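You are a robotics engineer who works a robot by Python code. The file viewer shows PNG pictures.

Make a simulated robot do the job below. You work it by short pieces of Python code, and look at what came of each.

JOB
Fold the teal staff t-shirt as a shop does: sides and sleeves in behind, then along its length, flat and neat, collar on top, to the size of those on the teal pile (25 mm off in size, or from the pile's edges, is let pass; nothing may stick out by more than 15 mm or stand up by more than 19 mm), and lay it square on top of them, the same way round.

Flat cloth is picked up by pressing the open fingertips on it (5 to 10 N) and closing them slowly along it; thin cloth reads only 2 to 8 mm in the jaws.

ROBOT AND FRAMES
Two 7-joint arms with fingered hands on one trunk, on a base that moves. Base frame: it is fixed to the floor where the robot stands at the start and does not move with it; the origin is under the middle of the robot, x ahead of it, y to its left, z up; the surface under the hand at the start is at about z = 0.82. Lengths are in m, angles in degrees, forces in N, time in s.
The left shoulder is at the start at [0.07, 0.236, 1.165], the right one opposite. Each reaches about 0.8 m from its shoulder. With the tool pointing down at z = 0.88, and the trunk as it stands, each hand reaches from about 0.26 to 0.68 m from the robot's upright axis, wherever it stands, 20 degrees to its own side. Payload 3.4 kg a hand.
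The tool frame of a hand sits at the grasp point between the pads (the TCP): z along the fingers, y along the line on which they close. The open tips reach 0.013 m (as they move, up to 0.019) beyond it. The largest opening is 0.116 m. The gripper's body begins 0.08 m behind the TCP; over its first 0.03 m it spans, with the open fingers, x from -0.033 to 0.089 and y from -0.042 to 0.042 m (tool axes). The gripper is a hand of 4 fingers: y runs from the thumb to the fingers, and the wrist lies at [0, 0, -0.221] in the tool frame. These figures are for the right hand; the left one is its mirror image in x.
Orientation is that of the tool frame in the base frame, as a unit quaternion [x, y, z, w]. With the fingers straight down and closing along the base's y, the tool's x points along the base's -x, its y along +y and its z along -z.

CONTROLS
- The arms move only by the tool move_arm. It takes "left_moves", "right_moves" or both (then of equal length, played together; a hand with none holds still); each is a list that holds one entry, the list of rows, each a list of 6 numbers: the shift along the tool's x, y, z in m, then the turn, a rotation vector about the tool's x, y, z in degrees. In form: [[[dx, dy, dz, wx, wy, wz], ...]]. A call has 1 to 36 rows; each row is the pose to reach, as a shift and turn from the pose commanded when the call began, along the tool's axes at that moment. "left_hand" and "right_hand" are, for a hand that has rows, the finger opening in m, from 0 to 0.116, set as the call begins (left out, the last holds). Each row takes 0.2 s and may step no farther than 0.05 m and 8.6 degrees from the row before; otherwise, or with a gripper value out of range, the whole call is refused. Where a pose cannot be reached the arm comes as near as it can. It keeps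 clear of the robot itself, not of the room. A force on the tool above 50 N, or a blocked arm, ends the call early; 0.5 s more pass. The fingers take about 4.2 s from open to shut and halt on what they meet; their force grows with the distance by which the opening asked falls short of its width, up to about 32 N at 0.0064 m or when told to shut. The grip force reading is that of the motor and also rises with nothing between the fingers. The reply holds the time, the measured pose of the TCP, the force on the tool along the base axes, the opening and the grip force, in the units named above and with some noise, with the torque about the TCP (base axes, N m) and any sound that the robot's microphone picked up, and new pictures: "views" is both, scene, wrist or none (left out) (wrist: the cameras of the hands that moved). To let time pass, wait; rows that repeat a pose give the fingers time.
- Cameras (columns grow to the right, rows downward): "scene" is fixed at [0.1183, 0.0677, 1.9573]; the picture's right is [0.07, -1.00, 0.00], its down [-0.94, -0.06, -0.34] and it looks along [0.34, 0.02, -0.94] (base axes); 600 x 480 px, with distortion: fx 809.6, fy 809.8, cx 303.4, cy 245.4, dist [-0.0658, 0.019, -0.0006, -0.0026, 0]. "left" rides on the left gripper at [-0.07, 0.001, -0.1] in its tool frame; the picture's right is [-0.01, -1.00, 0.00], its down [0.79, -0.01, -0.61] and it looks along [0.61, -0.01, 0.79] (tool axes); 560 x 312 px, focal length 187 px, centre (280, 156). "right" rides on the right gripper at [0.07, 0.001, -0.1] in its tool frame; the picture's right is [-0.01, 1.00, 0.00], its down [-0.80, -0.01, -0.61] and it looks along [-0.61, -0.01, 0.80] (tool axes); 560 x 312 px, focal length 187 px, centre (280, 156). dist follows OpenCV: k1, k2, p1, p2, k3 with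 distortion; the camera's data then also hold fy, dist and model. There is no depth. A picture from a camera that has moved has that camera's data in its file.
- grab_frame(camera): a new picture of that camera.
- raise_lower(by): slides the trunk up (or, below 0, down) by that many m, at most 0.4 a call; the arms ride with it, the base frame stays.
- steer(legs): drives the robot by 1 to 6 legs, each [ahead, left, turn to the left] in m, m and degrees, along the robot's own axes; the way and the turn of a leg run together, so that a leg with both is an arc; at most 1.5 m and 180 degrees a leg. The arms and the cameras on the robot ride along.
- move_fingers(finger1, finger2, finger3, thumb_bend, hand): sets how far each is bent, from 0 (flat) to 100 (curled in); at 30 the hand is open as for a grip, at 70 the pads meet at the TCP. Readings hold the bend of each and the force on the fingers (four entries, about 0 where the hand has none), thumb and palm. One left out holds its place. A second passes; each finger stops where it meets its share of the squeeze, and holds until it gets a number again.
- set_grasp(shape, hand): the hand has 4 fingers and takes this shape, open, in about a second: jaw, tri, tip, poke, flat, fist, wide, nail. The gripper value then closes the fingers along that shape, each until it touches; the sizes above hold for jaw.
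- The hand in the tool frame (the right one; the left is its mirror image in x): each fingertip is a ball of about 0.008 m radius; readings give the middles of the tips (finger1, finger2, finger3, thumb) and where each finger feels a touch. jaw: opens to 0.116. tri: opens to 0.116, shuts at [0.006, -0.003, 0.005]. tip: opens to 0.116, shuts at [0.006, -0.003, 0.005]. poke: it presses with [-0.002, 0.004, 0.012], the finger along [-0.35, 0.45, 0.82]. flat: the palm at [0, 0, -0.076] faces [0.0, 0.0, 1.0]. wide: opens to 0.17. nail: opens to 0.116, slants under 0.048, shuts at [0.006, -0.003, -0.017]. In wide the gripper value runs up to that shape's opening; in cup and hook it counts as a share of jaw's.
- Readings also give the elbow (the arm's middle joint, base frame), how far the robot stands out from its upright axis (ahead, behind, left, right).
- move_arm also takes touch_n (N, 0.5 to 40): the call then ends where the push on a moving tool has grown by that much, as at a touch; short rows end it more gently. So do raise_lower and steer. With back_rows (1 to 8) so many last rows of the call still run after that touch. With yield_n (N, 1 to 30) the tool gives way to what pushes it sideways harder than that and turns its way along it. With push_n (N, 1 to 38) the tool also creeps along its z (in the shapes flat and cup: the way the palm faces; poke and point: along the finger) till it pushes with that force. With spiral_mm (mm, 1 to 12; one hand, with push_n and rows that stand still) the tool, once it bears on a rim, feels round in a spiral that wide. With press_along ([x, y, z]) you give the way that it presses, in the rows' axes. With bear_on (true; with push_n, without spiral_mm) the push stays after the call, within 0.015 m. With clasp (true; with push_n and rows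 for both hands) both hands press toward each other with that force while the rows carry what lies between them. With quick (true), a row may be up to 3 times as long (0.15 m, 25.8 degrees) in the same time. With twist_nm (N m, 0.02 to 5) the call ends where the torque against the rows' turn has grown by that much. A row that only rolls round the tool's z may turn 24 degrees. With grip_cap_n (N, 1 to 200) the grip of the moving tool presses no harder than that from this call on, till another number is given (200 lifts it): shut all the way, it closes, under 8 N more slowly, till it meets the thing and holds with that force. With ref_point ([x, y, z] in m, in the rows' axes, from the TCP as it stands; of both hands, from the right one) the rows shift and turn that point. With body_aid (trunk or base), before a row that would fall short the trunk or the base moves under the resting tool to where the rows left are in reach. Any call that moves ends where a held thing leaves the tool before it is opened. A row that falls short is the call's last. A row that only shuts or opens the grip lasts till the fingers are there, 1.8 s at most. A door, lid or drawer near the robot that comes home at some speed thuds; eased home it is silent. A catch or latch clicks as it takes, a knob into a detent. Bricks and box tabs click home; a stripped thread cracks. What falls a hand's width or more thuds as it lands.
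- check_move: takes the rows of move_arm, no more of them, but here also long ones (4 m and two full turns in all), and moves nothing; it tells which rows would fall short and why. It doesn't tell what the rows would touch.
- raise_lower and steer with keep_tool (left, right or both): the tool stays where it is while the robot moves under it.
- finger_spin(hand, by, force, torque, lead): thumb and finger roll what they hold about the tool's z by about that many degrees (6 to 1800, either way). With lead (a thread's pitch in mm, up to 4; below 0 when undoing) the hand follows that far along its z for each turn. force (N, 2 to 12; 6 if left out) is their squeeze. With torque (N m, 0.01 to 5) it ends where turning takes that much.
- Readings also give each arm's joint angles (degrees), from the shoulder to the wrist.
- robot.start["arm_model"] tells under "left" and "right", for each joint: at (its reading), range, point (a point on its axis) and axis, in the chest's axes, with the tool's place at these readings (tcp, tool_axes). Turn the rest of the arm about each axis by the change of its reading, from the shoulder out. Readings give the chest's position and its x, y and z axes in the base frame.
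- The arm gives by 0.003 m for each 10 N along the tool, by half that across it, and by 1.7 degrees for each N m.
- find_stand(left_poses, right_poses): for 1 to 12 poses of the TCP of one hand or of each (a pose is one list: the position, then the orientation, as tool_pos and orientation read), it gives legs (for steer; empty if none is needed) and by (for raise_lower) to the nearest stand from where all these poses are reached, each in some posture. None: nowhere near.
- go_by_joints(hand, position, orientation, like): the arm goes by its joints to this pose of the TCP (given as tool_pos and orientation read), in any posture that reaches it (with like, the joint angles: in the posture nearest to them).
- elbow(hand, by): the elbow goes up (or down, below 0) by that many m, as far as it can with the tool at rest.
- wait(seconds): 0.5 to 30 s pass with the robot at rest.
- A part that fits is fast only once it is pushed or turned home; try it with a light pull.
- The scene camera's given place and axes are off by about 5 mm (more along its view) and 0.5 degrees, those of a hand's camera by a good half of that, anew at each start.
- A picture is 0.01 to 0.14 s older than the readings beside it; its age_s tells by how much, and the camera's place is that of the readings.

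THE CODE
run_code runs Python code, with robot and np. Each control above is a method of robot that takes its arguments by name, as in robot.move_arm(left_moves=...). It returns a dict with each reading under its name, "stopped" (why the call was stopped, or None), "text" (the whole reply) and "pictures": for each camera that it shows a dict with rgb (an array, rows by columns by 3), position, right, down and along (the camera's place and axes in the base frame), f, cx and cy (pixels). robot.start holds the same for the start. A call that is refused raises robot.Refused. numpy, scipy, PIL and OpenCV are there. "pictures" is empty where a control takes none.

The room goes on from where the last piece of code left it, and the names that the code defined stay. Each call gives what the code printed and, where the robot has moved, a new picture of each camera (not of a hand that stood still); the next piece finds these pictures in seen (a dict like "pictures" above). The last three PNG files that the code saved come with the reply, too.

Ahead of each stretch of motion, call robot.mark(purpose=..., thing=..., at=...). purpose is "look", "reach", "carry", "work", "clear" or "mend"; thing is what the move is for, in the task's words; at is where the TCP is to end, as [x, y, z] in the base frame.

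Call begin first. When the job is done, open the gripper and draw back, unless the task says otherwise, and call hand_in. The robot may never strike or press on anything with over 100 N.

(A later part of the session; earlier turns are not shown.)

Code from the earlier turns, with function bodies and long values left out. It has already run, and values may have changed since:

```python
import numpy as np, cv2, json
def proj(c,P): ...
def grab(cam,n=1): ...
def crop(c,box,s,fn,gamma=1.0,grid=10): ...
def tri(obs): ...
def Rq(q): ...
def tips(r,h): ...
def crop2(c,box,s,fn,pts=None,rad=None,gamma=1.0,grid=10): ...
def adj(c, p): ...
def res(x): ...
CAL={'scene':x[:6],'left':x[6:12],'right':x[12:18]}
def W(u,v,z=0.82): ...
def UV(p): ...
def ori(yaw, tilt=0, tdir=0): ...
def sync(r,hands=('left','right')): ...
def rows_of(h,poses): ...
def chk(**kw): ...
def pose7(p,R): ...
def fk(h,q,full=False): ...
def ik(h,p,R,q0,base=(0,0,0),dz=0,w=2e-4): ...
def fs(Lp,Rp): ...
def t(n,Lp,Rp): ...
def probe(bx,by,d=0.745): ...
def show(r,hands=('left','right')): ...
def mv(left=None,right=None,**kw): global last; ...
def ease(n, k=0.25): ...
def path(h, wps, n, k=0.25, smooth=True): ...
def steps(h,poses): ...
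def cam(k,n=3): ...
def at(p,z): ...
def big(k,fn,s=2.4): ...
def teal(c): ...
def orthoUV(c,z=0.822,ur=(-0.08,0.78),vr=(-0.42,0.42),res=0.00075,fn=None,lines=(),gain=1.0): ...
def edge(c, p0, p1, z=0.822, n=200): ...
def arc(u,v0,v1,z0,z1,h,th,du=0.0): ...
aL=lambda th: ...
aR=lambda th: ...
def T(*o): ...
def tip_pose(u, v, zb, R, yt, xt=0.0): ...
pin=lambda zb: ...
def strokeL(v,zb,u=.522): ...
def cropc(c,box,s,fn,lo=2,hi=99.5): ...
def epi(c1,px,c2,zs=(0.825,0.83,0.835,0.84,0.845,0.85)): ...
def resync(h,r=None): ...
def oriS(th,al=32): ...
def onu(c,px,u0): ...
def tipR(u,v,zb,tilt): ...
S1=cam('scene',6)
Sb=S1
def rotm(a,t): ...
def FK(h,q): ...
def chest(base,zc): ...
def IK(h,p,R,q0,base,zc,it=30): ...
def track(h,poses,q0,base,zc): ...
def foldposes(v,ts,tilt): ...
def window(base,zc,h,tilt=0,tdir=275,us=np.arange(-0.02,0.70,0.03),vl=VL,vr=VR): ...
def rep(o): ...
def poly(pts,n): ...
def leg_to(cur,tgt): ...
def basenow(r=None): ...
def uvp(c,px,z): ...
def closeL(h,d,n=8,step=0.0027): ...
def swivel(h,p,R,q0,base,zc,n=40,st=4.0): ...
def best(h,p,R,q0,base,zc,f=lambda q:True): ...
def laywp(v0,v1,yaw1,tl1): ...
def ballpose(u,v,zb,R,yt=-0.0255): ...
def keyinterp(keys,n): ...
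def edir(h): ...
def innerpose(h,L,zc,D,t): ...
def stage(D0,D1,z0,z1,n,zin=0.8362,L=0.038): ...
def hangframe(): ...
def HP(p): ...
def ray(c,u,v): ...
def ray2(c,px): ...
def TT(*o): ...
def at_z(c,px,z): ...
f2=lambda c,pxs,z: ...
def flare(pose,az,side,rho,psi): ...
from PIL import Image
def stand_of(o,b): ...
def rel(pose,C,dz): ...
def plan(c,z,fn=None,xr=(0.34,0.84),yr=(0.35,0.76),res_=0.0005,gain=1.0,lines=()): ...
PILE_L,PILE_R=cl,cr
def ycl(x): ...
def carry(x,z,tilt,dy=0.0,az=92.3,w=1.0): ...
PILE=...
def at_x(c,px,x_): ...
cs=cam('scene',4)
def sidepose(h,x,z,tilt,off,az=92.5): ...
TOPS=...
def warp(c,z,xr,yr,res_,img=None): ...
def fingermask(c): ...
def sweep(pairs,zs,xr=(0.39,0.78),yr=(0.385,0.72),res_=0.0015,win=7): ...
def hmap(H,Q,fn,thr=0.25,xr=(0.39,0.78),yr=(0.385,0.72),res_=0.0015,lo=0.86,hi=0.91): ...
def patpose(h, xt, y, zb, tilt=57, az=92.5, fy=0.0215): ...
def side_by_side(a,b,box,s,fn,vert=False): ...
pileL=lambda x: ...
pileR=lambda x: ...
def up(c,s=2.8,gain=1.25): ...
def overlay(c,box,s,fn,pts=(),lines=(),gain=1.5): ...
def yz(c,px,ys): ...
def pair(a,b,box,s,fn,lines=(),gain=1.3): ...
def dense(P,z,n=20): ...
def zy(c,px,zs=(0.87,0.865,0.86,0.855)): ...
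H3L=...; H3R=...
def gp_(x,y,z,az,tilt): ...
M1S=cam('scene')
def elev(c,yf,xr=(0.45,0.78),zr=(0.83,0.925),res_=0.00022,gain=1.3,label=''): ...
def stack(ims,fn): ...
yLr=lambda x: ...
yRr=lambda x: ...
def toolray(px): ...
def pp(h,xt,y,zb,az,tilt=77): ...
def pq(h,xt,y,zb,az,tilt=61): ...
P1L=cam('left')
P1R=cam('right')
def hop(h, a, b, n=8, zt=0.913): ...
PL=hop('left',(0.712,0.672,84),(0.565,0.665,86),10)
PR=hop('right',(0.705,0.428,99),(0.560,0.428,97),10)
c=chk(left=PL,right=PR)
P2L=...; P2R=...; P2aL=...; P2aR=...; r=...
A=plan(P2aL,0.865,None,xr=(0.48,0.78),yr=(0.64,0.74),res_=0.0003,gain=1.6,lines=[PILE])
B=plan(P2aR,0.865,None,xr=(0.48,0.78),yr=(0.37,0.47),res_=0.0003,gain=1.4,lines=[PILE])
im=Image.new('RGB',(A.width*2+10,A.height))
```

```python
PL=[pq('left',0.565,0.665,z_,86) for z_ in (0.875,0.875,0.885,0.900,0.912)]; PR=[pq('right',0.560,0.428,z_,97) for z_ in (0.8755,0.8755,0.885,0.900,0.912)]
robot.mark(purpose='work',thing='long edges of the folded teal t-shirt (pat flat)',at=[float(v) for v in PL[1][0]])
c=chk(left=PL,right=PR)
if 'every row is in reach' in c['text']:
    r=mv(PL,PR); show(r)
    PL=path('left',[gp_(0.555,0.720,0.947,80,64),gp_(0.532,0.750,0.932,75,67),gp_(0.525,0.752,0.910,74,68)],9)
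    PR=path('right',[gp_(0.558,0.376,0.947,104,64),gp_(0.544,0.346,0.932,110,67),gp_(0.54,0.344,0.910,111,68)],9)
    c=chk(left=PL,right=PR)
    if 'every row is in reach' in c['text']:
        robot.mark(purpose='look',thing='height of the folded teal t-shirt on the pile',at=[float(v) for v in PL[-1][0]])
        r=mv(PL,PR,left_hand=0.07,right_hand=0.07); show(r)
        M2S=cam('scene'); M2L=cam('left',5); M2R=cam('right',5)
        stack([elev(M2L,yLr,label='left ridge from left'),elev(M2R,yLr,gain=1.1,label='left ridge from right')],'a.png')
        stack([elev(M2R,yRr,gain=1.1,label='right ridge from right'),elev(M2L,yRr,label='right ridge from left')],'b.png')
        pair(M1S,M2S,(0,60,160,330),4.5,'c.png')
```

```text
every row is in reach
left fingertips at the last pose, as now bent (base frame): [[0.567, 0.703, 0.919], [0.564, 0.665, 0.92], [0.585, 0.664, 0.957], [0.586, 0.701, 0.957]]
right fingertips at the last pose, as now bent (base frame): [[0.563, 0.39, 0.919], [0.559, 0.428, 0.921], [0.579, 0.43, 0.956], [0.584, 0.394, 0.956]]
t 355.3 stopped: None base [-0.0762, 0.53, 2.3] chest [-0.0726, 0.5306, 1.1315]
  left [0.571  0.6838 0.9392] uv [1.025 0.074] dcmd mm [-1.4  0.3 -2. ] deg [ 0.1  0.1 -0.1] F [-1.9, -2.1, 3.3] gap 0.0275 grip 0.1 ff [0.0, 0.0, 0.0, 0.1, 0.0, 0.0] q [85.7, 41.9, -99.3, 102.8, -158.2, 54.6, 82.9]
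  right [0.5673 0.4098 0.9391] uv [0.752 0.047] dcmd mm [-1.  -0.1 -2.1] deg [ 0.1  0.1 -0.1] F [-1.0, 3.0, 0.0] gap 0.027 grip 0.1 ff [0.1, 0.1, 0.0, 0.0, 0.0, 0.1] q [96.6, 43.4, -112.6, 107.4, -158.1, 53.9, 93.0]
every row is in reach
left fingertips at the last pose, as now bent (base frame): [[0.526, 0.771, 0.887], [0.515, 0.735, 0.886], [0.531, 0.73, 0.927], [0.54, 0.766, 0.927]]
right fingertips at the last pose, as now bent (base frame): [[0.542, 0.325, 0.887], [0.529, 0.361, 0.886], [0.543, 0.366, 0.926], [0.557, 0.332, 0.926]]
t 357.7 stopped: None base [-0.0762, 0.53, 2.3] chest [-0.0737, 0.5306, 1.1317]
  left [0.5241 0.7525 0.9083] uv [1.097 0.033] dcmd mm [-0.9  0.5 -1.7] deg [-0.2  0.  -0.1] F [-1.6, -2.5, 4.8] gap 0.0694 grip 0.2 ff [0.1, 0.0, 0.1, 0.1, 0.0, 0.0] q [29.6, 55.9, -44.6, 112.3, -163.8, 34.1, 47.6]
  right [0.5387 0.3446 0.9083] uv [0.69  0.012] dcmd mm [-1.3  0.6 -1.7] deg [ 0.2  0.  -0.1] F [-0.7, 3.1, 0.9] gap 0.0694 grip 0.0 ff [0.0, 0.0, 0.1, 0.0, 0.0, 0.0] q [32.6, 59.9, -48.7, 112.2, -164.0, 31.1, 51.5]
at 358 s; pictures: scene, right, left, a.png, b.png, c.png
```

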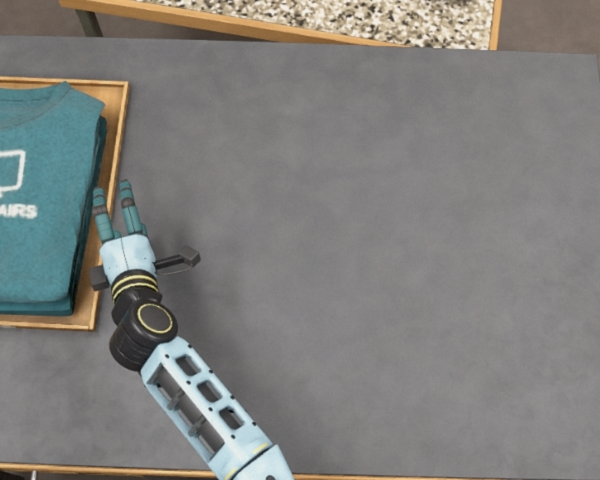

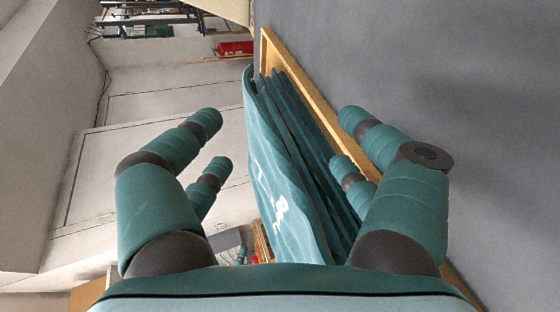

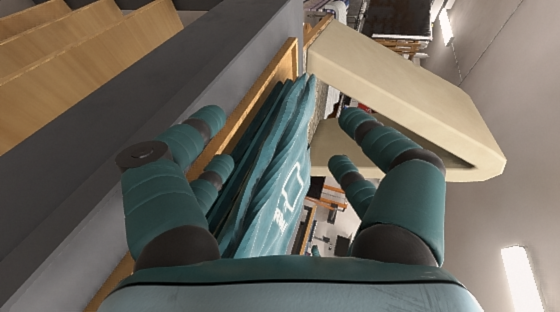

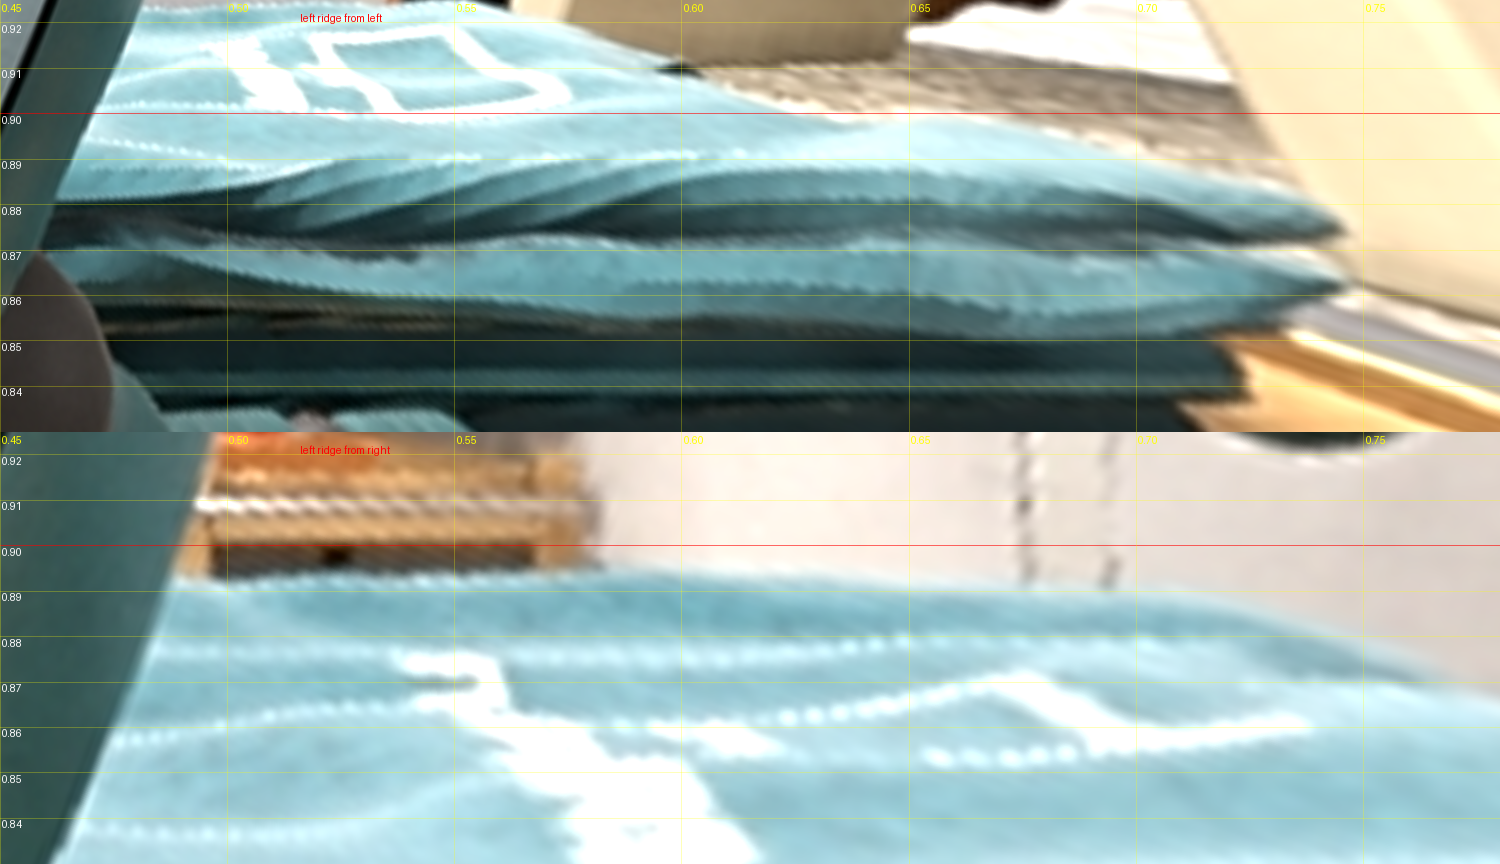

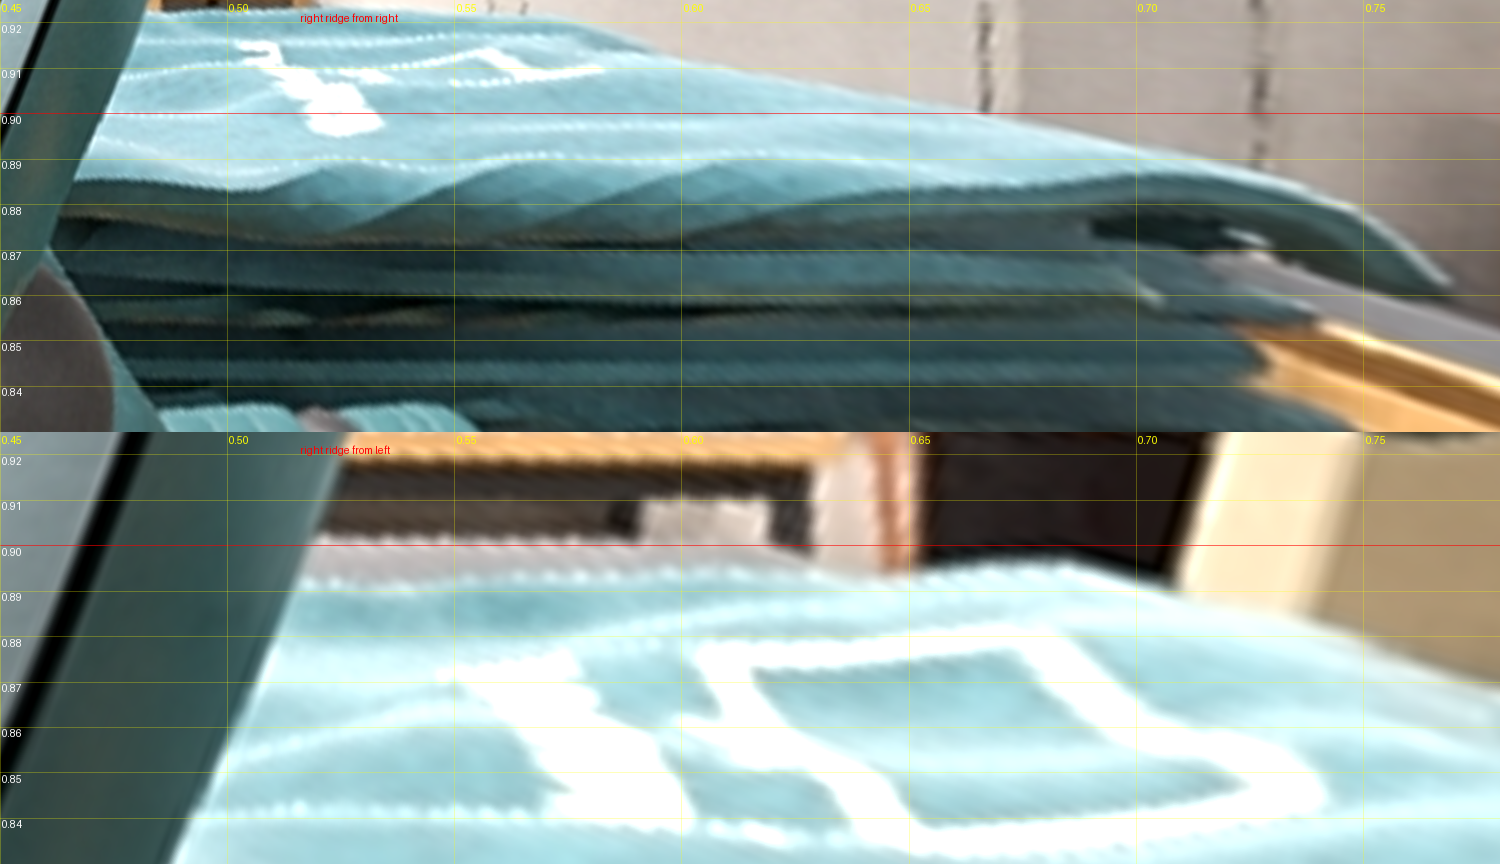

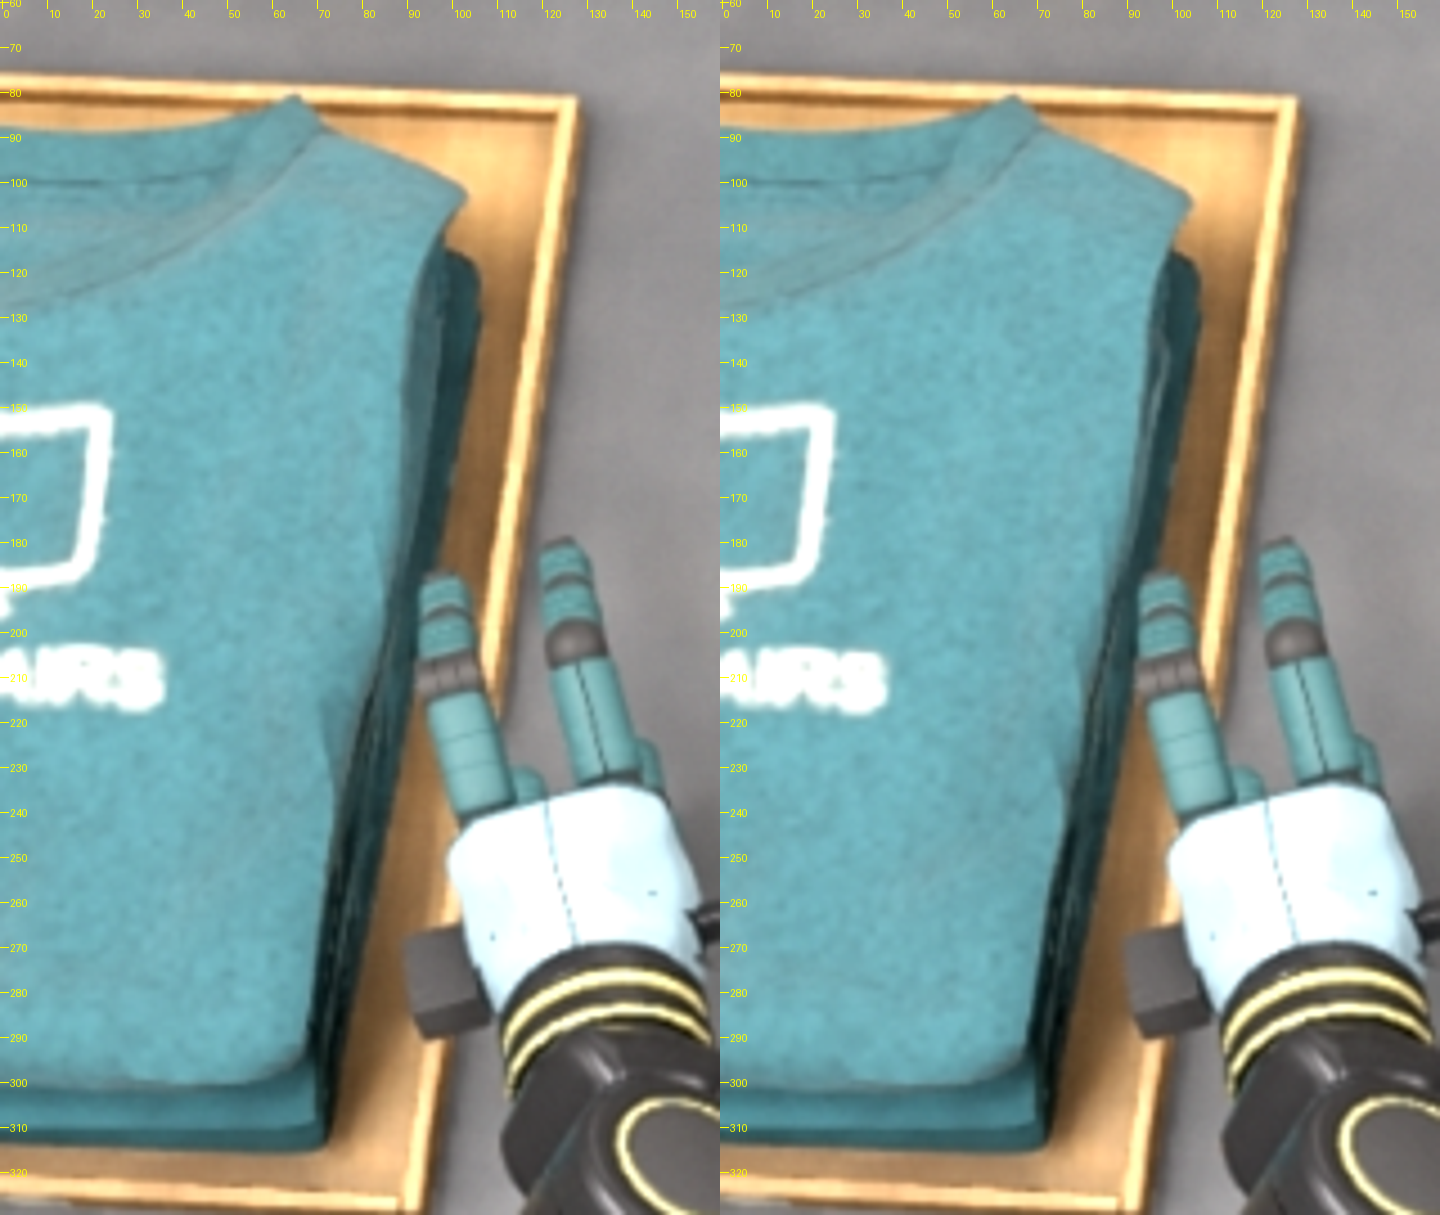

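```python
A=overlay(M2R,(230,55,300,125),10,None,gain=1.3); B=overlay(P2aR,(225,40,295,110),10,None,gain=1.3); C_=overlay(M2S,(60,70,130,140),10,None,gain=1.5)
im=Image.new('RGB',(2100,700)); im.paste(A,(0,0)); im.paste(B,(700,0)); im.paste(C_,(1400,0)); im.save('a.png')
A=overlay(M2L,(255,65,325,135),10,None,gain=1.4); B=overlay(P2aL,(255,45,325,115),10,None,gain=1.4); C_=overlay(P2L,(260,50,330,120),10,None,gain=1.4)
im=Image.new('RGB',(2100,700)); im.paste(A,(0,0)); im.paste(B,(700,0)); im.paste(C_,(1400,0)); im.save('b.png')
ims=[]
for z_ in (0.858,0.866):
    for c_ in (M2L,P2L,P2aL):
        ims.append(plan(c_,z_,None,xr=(0.46,0.76),yr=(0.66,0.72),res_=0.0003,gain=1.7,lines=[PILE]))
im=Image.new('RGB',(6*(ims[0].width+6),ims[0].height))
for i,q in enumerate(ims): im.paste(q,(i*(q.width+6),0))
im.save('c.png')
```

```text
at 358 s; pictures: c.png
```

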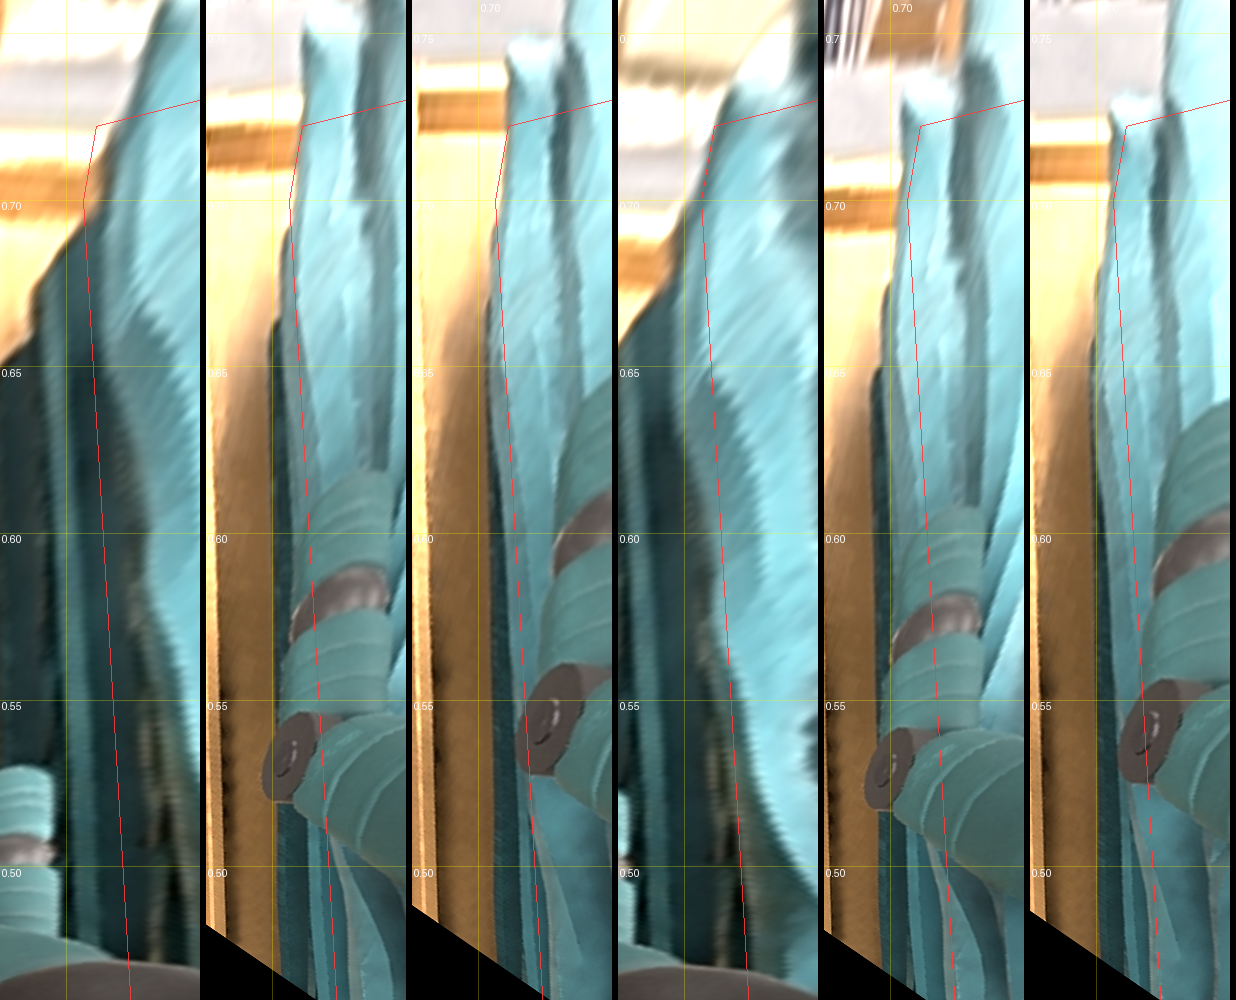

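```python
def row(ims,fn):
    im=Image.new('RGB',(sum(i.width for i in ims),max(i.height for i in ims))); x_=0
    for i in ims: im.paste(i,(x_,0)); x_+=i.width
    im.save(fn)
row([overlay(M2R,(230,55,290,115),10,None,gain=1.3),overlay(P2aR,(225,40,285,100),10,None,gain=1.3),overlay(M2S,(60,70,120,130),10,None,gain=1.5)],'a.png')
row([overlay(M2L,(265,65,325,125),10,None,gain=1.4),overlay(P2aL,(265,45,325,105),10,None,gain=1.4),overlay(P2L,(270,50,330,110),10,None,gain=1.4)],'b.png')
```

```text
at 358 s; pictures: a.png, b.png
```

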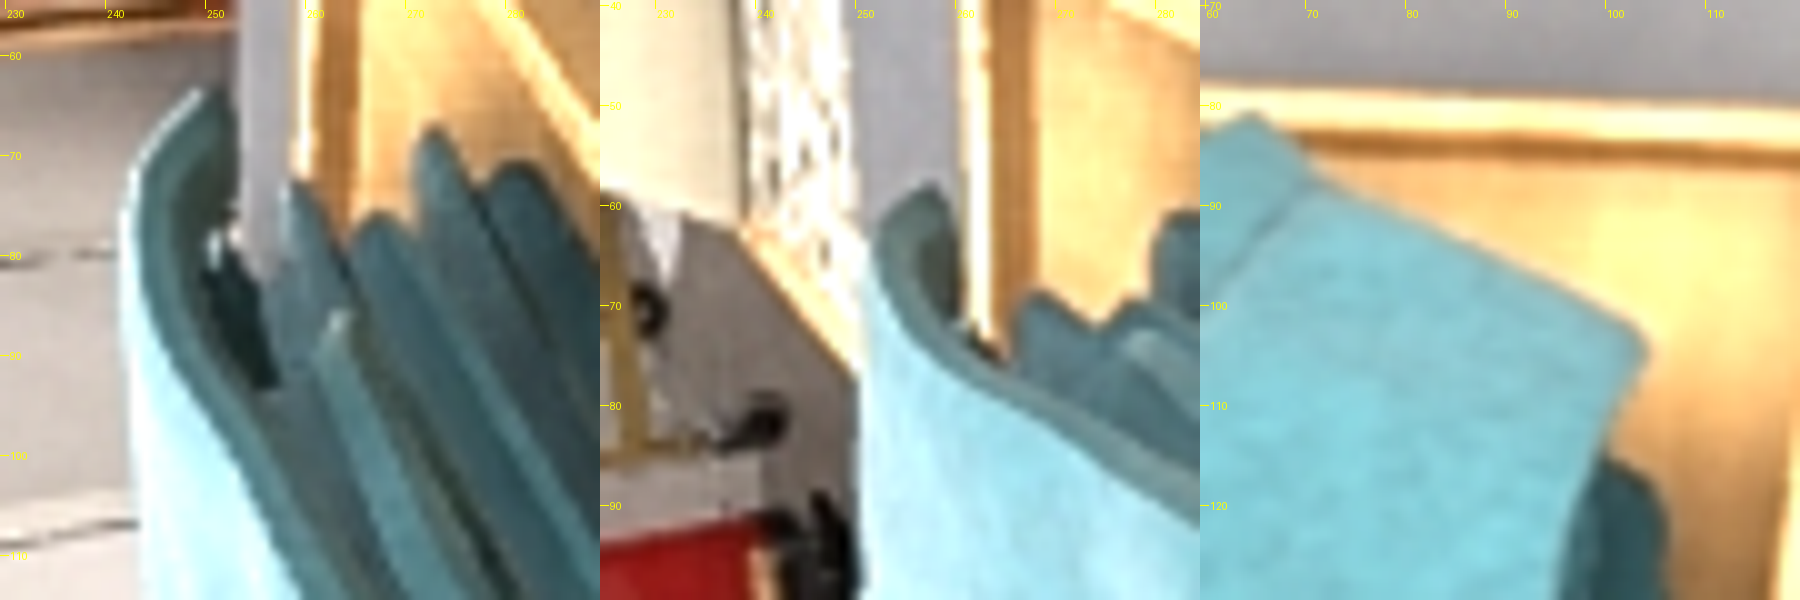

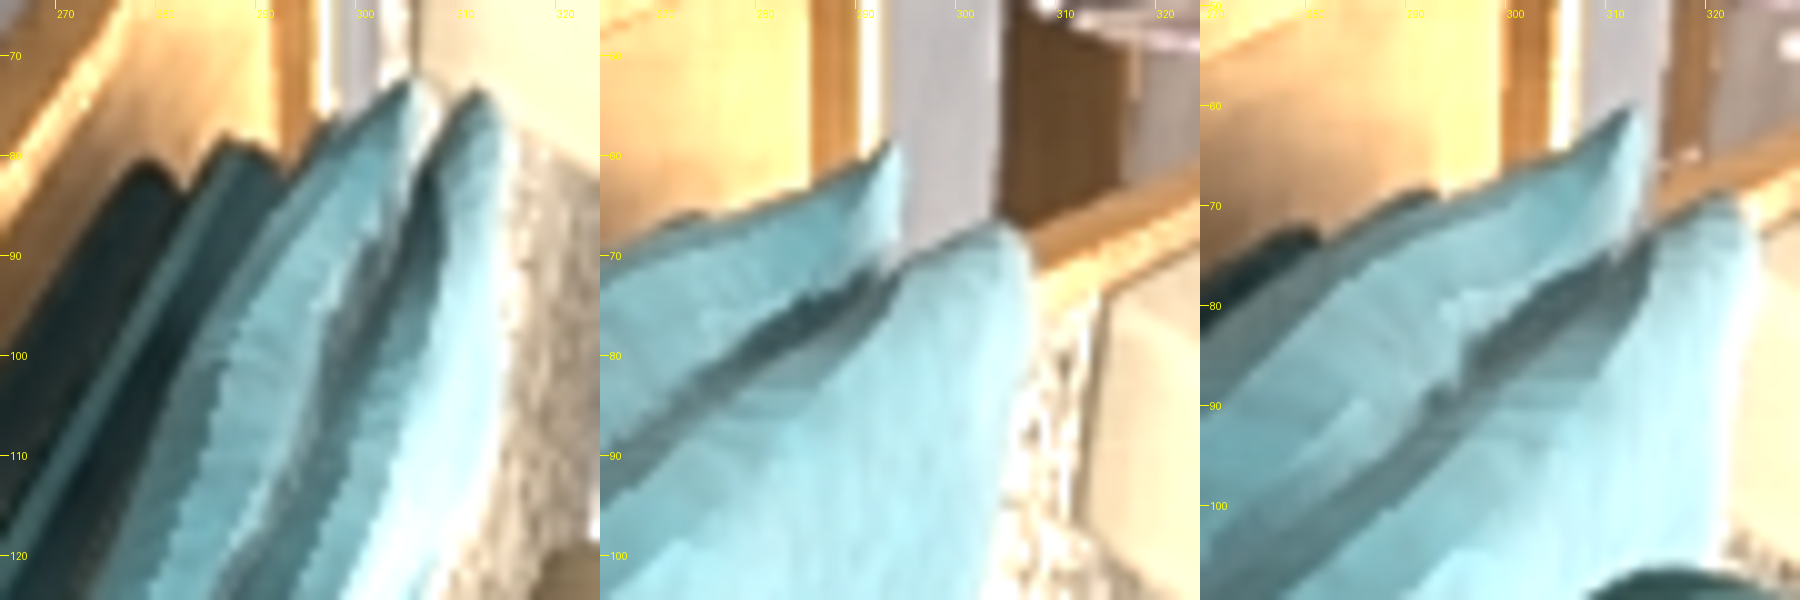

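```python
print('R shoulder',TT((M2R,(251,63.3)),(P2aR,(258,58)),(M2S,(104,104.5))), TT((M2R,(251,63.3)),(P2aR,(258,58))))
print('R hem corner',TT((M2R,(258.7,73)),(P2aR,(268,68.7))))
print('R pile corner',TT((M2R,(272.5,67.3)),(P2aR,(281,61))))
print('L shoulder',TT((M2L,(312.5,73.5)),(P2aL,(304.5,66.5)),(P2L,(322,69))))
print('L hem corner',TT((M2L,(305.7,72)),(P2aL,(293.7,58.7)),(P2L,(312.7,60))))
print('collar tip R',[np.round(at_z(M2S,(64.5,81),z),3) for z in (0.865,0.875,0.885)])
print('collar tip R', TT((M2S,(64.5,81)),(H3L,(266.5,214))), 'collar tip L',TT((H3L,(266.5,143)),(H3R,(289.5,211))))
```

```text
R shoulder (array([0.72915683, 0.40509512, 0.87101866]), np.float64(0.0021839267168699147)) (array([0.73153739, 0.40497627, 0.87029704]), np.float64(0.00031212944908495793))
R hem corner (array([0.72317006, 0.41652388, 0.86048413]), np.float64(0.0007686173043891252))
R pile corner (array([0.72476344, 0.41005077, 0.8392398 ]), np.float64(0.00014993832812125387))
L shoulder (array([0.73447051, 0.68628042, 0.87783613]), np.float64(0.0005228510429031875))
L hem corner (array([0.71018854, 0.70119941, 0.87352955]), np.float64(0.0008387017368397896))
collar tip R [array([0.769, 0.478, 0.865]), array([0.763, 0.474, 0.875]), array([0.757, 0.47 , 0.885])]
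collar tip R (array([0.77054868, 0.47827032, 0.86480098]), np.float64(0.0015458025717821292)) collar tip L (array([0.7724856 , 0.63182492, 0.86575226]), np.float64(0.0008069439466562063))
at 358 s; pictures: none, as the robot has not moved
```

```python
S0=adj(robot.start['pictures']['scene'],CAL['scene'])
pair(S0,M2S,(0,60,160,330),4.5,'a.png',gain=1.4)
print(PILE_L['position'],PILE_R['position'])
up(PILE_L,3,1.3).save('b.png'); up(PILE_R,3,1.2).save('c.png')
```

```text
[0.39106025 0.72896452 1.37351846] [0.40765704 0.3862066  1.37658833]
at 358 s; pictures: a.png, b.png, c.png
```

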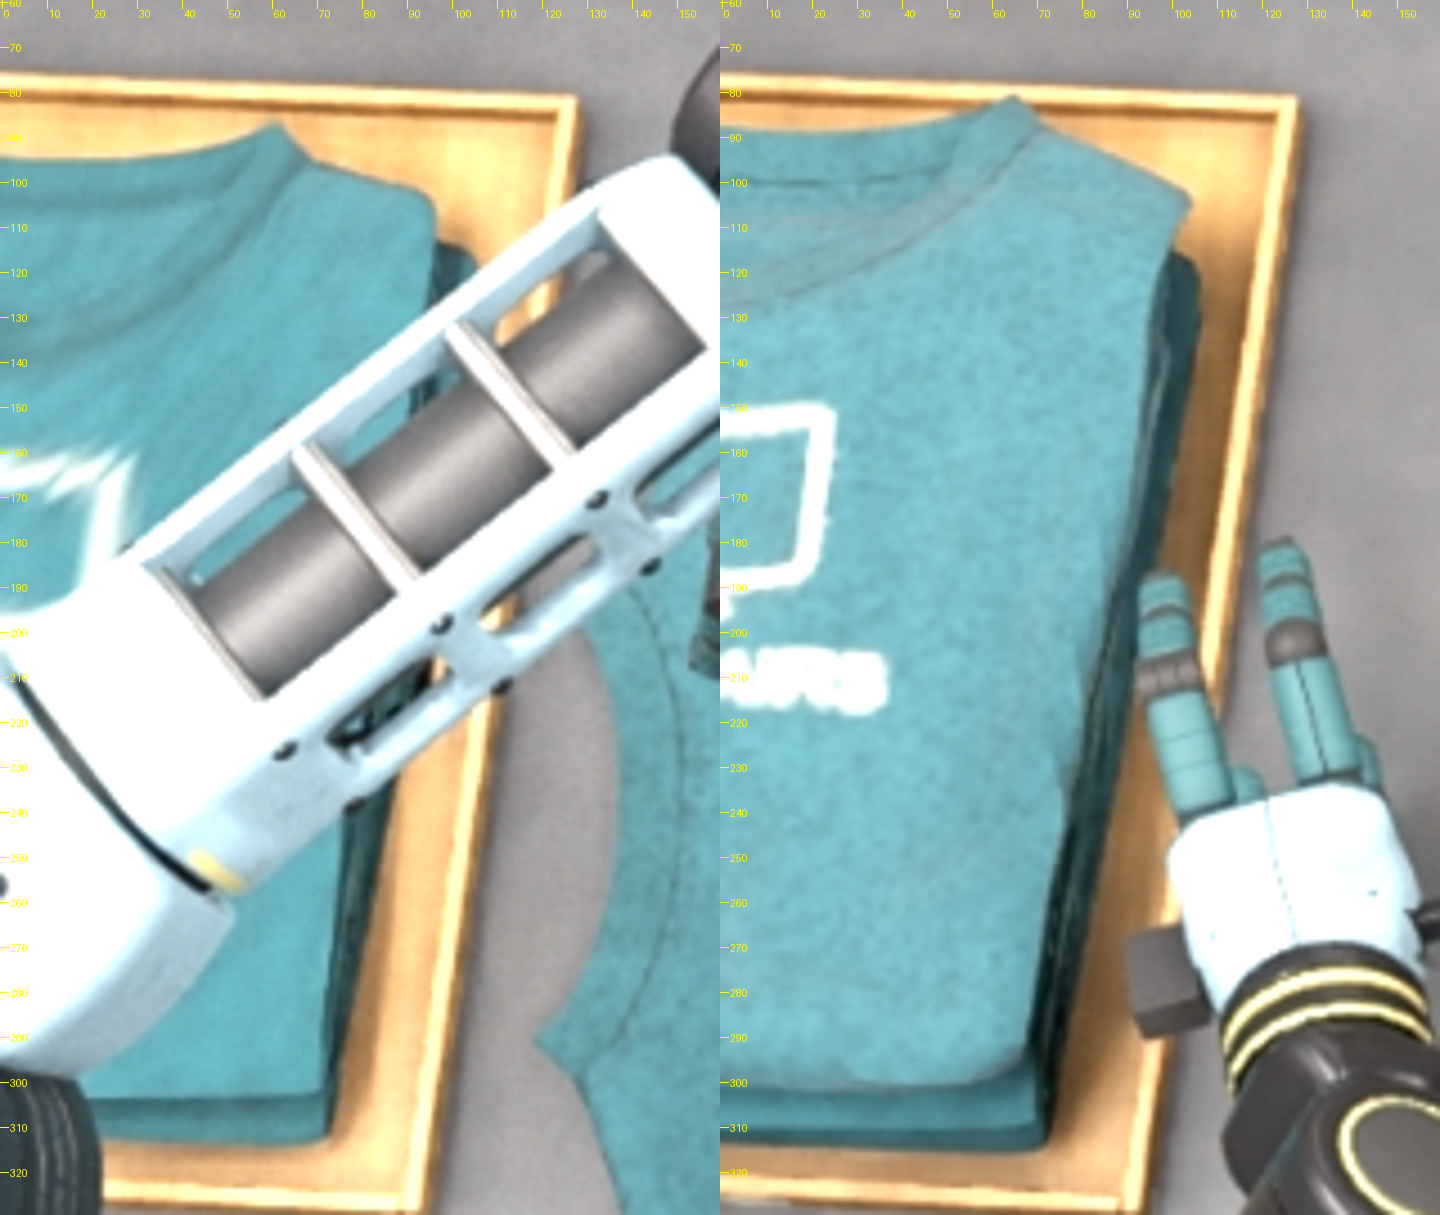

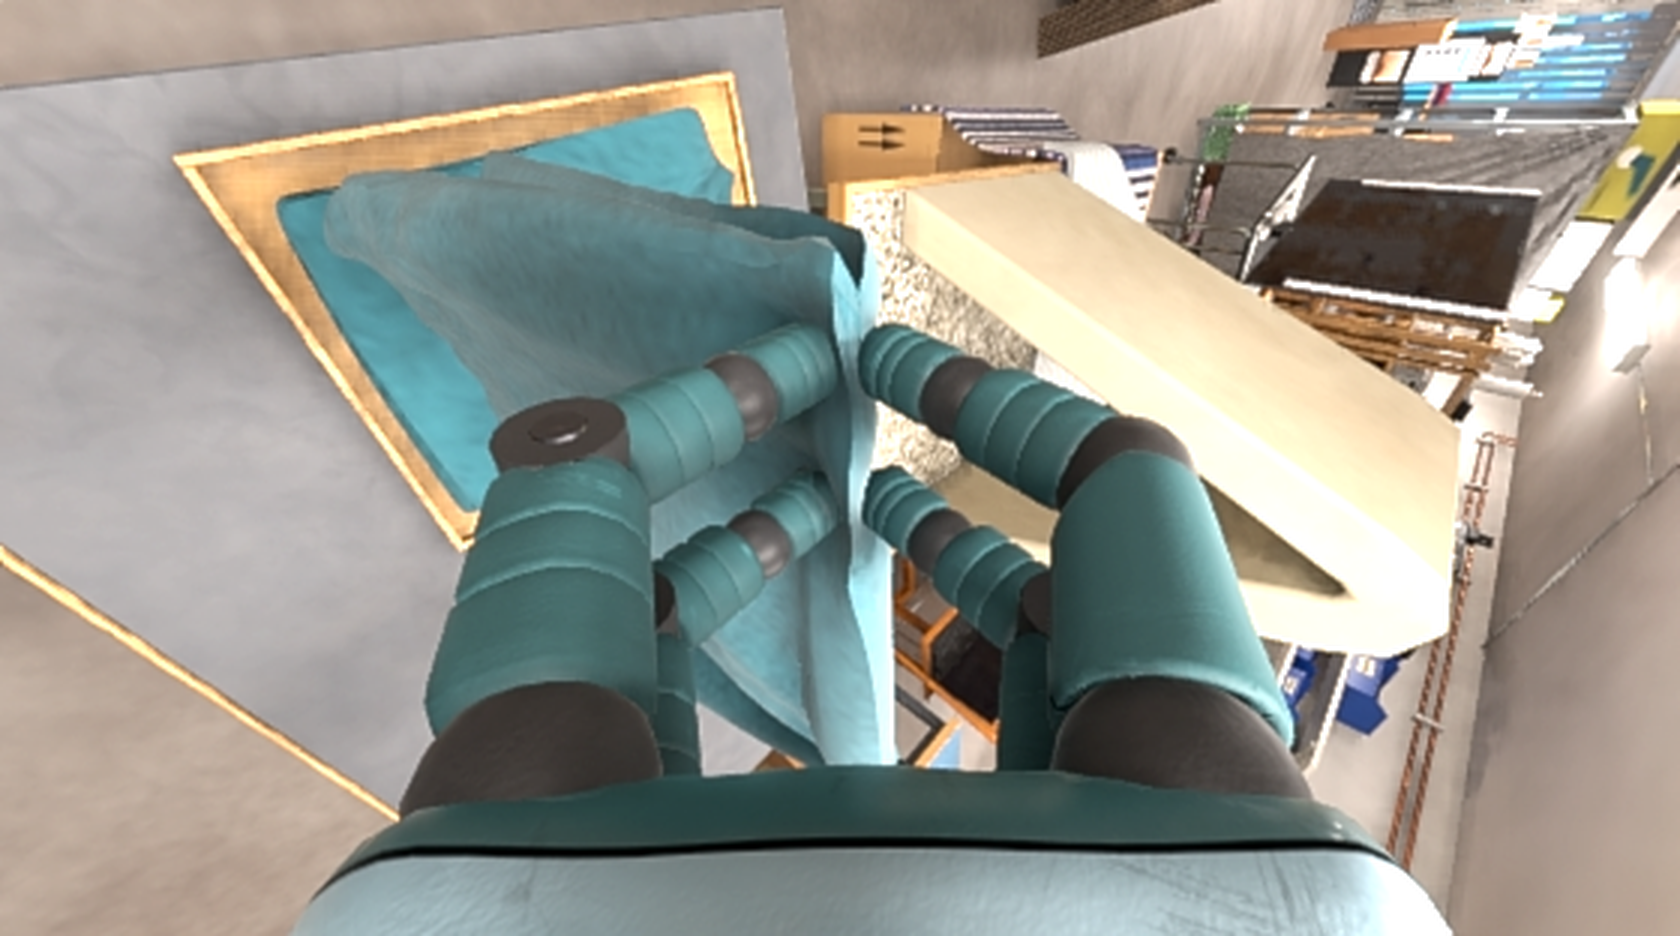

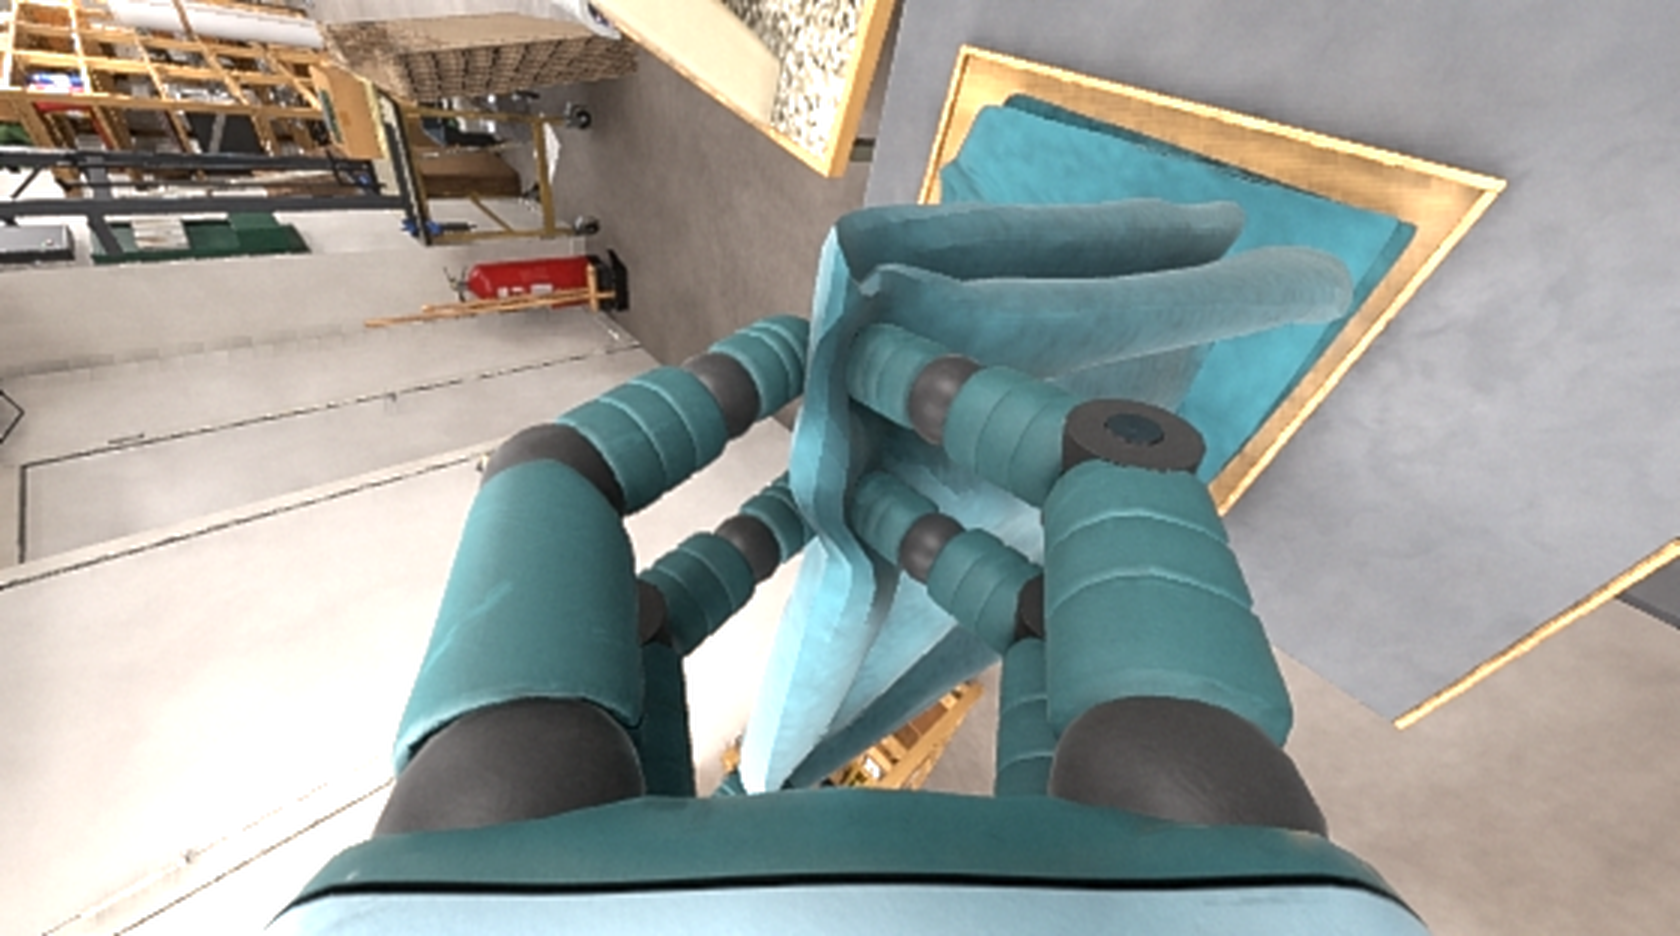

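```python
cands=[k for k in ('S1','Sb','cs','gp','LOWS','TOPS')]
for k in cands: print(k,globals()[k]['rgb'].shape)
ims=[overlay(c_,(0,275,105,335),8,None,gain=1.6) for c_ in (S0,S1,Sb,cs,TOPS,M2S)]
im=Image.new('RGB',(1680,1440))
for i,q in enumerate(ims): im.paste(q,(840*(i%2),480*(i//2)))
im.save('a.png')
ims=[overlay(c_,(30,75,135,135),8,None,gain=1.6) for c_ in (S0,S1,Sb,cs,TOPS,M2S)]
im=Image.new('RGB',(1680,1440))
for i,q in enumerate(ims): im.paste(q,(840*(i%2),480*(i//2)))
im.save('b.png')
```

```text
S1 (480, 600, 3)
Sb (480, 600, 3)
cs (480, 600, 3)
gp (480, 600, 3)
LOWS (480, 600, 3)
TOPS (480, 600, 3)
at 358 s; pictures: a.png, b.png
```

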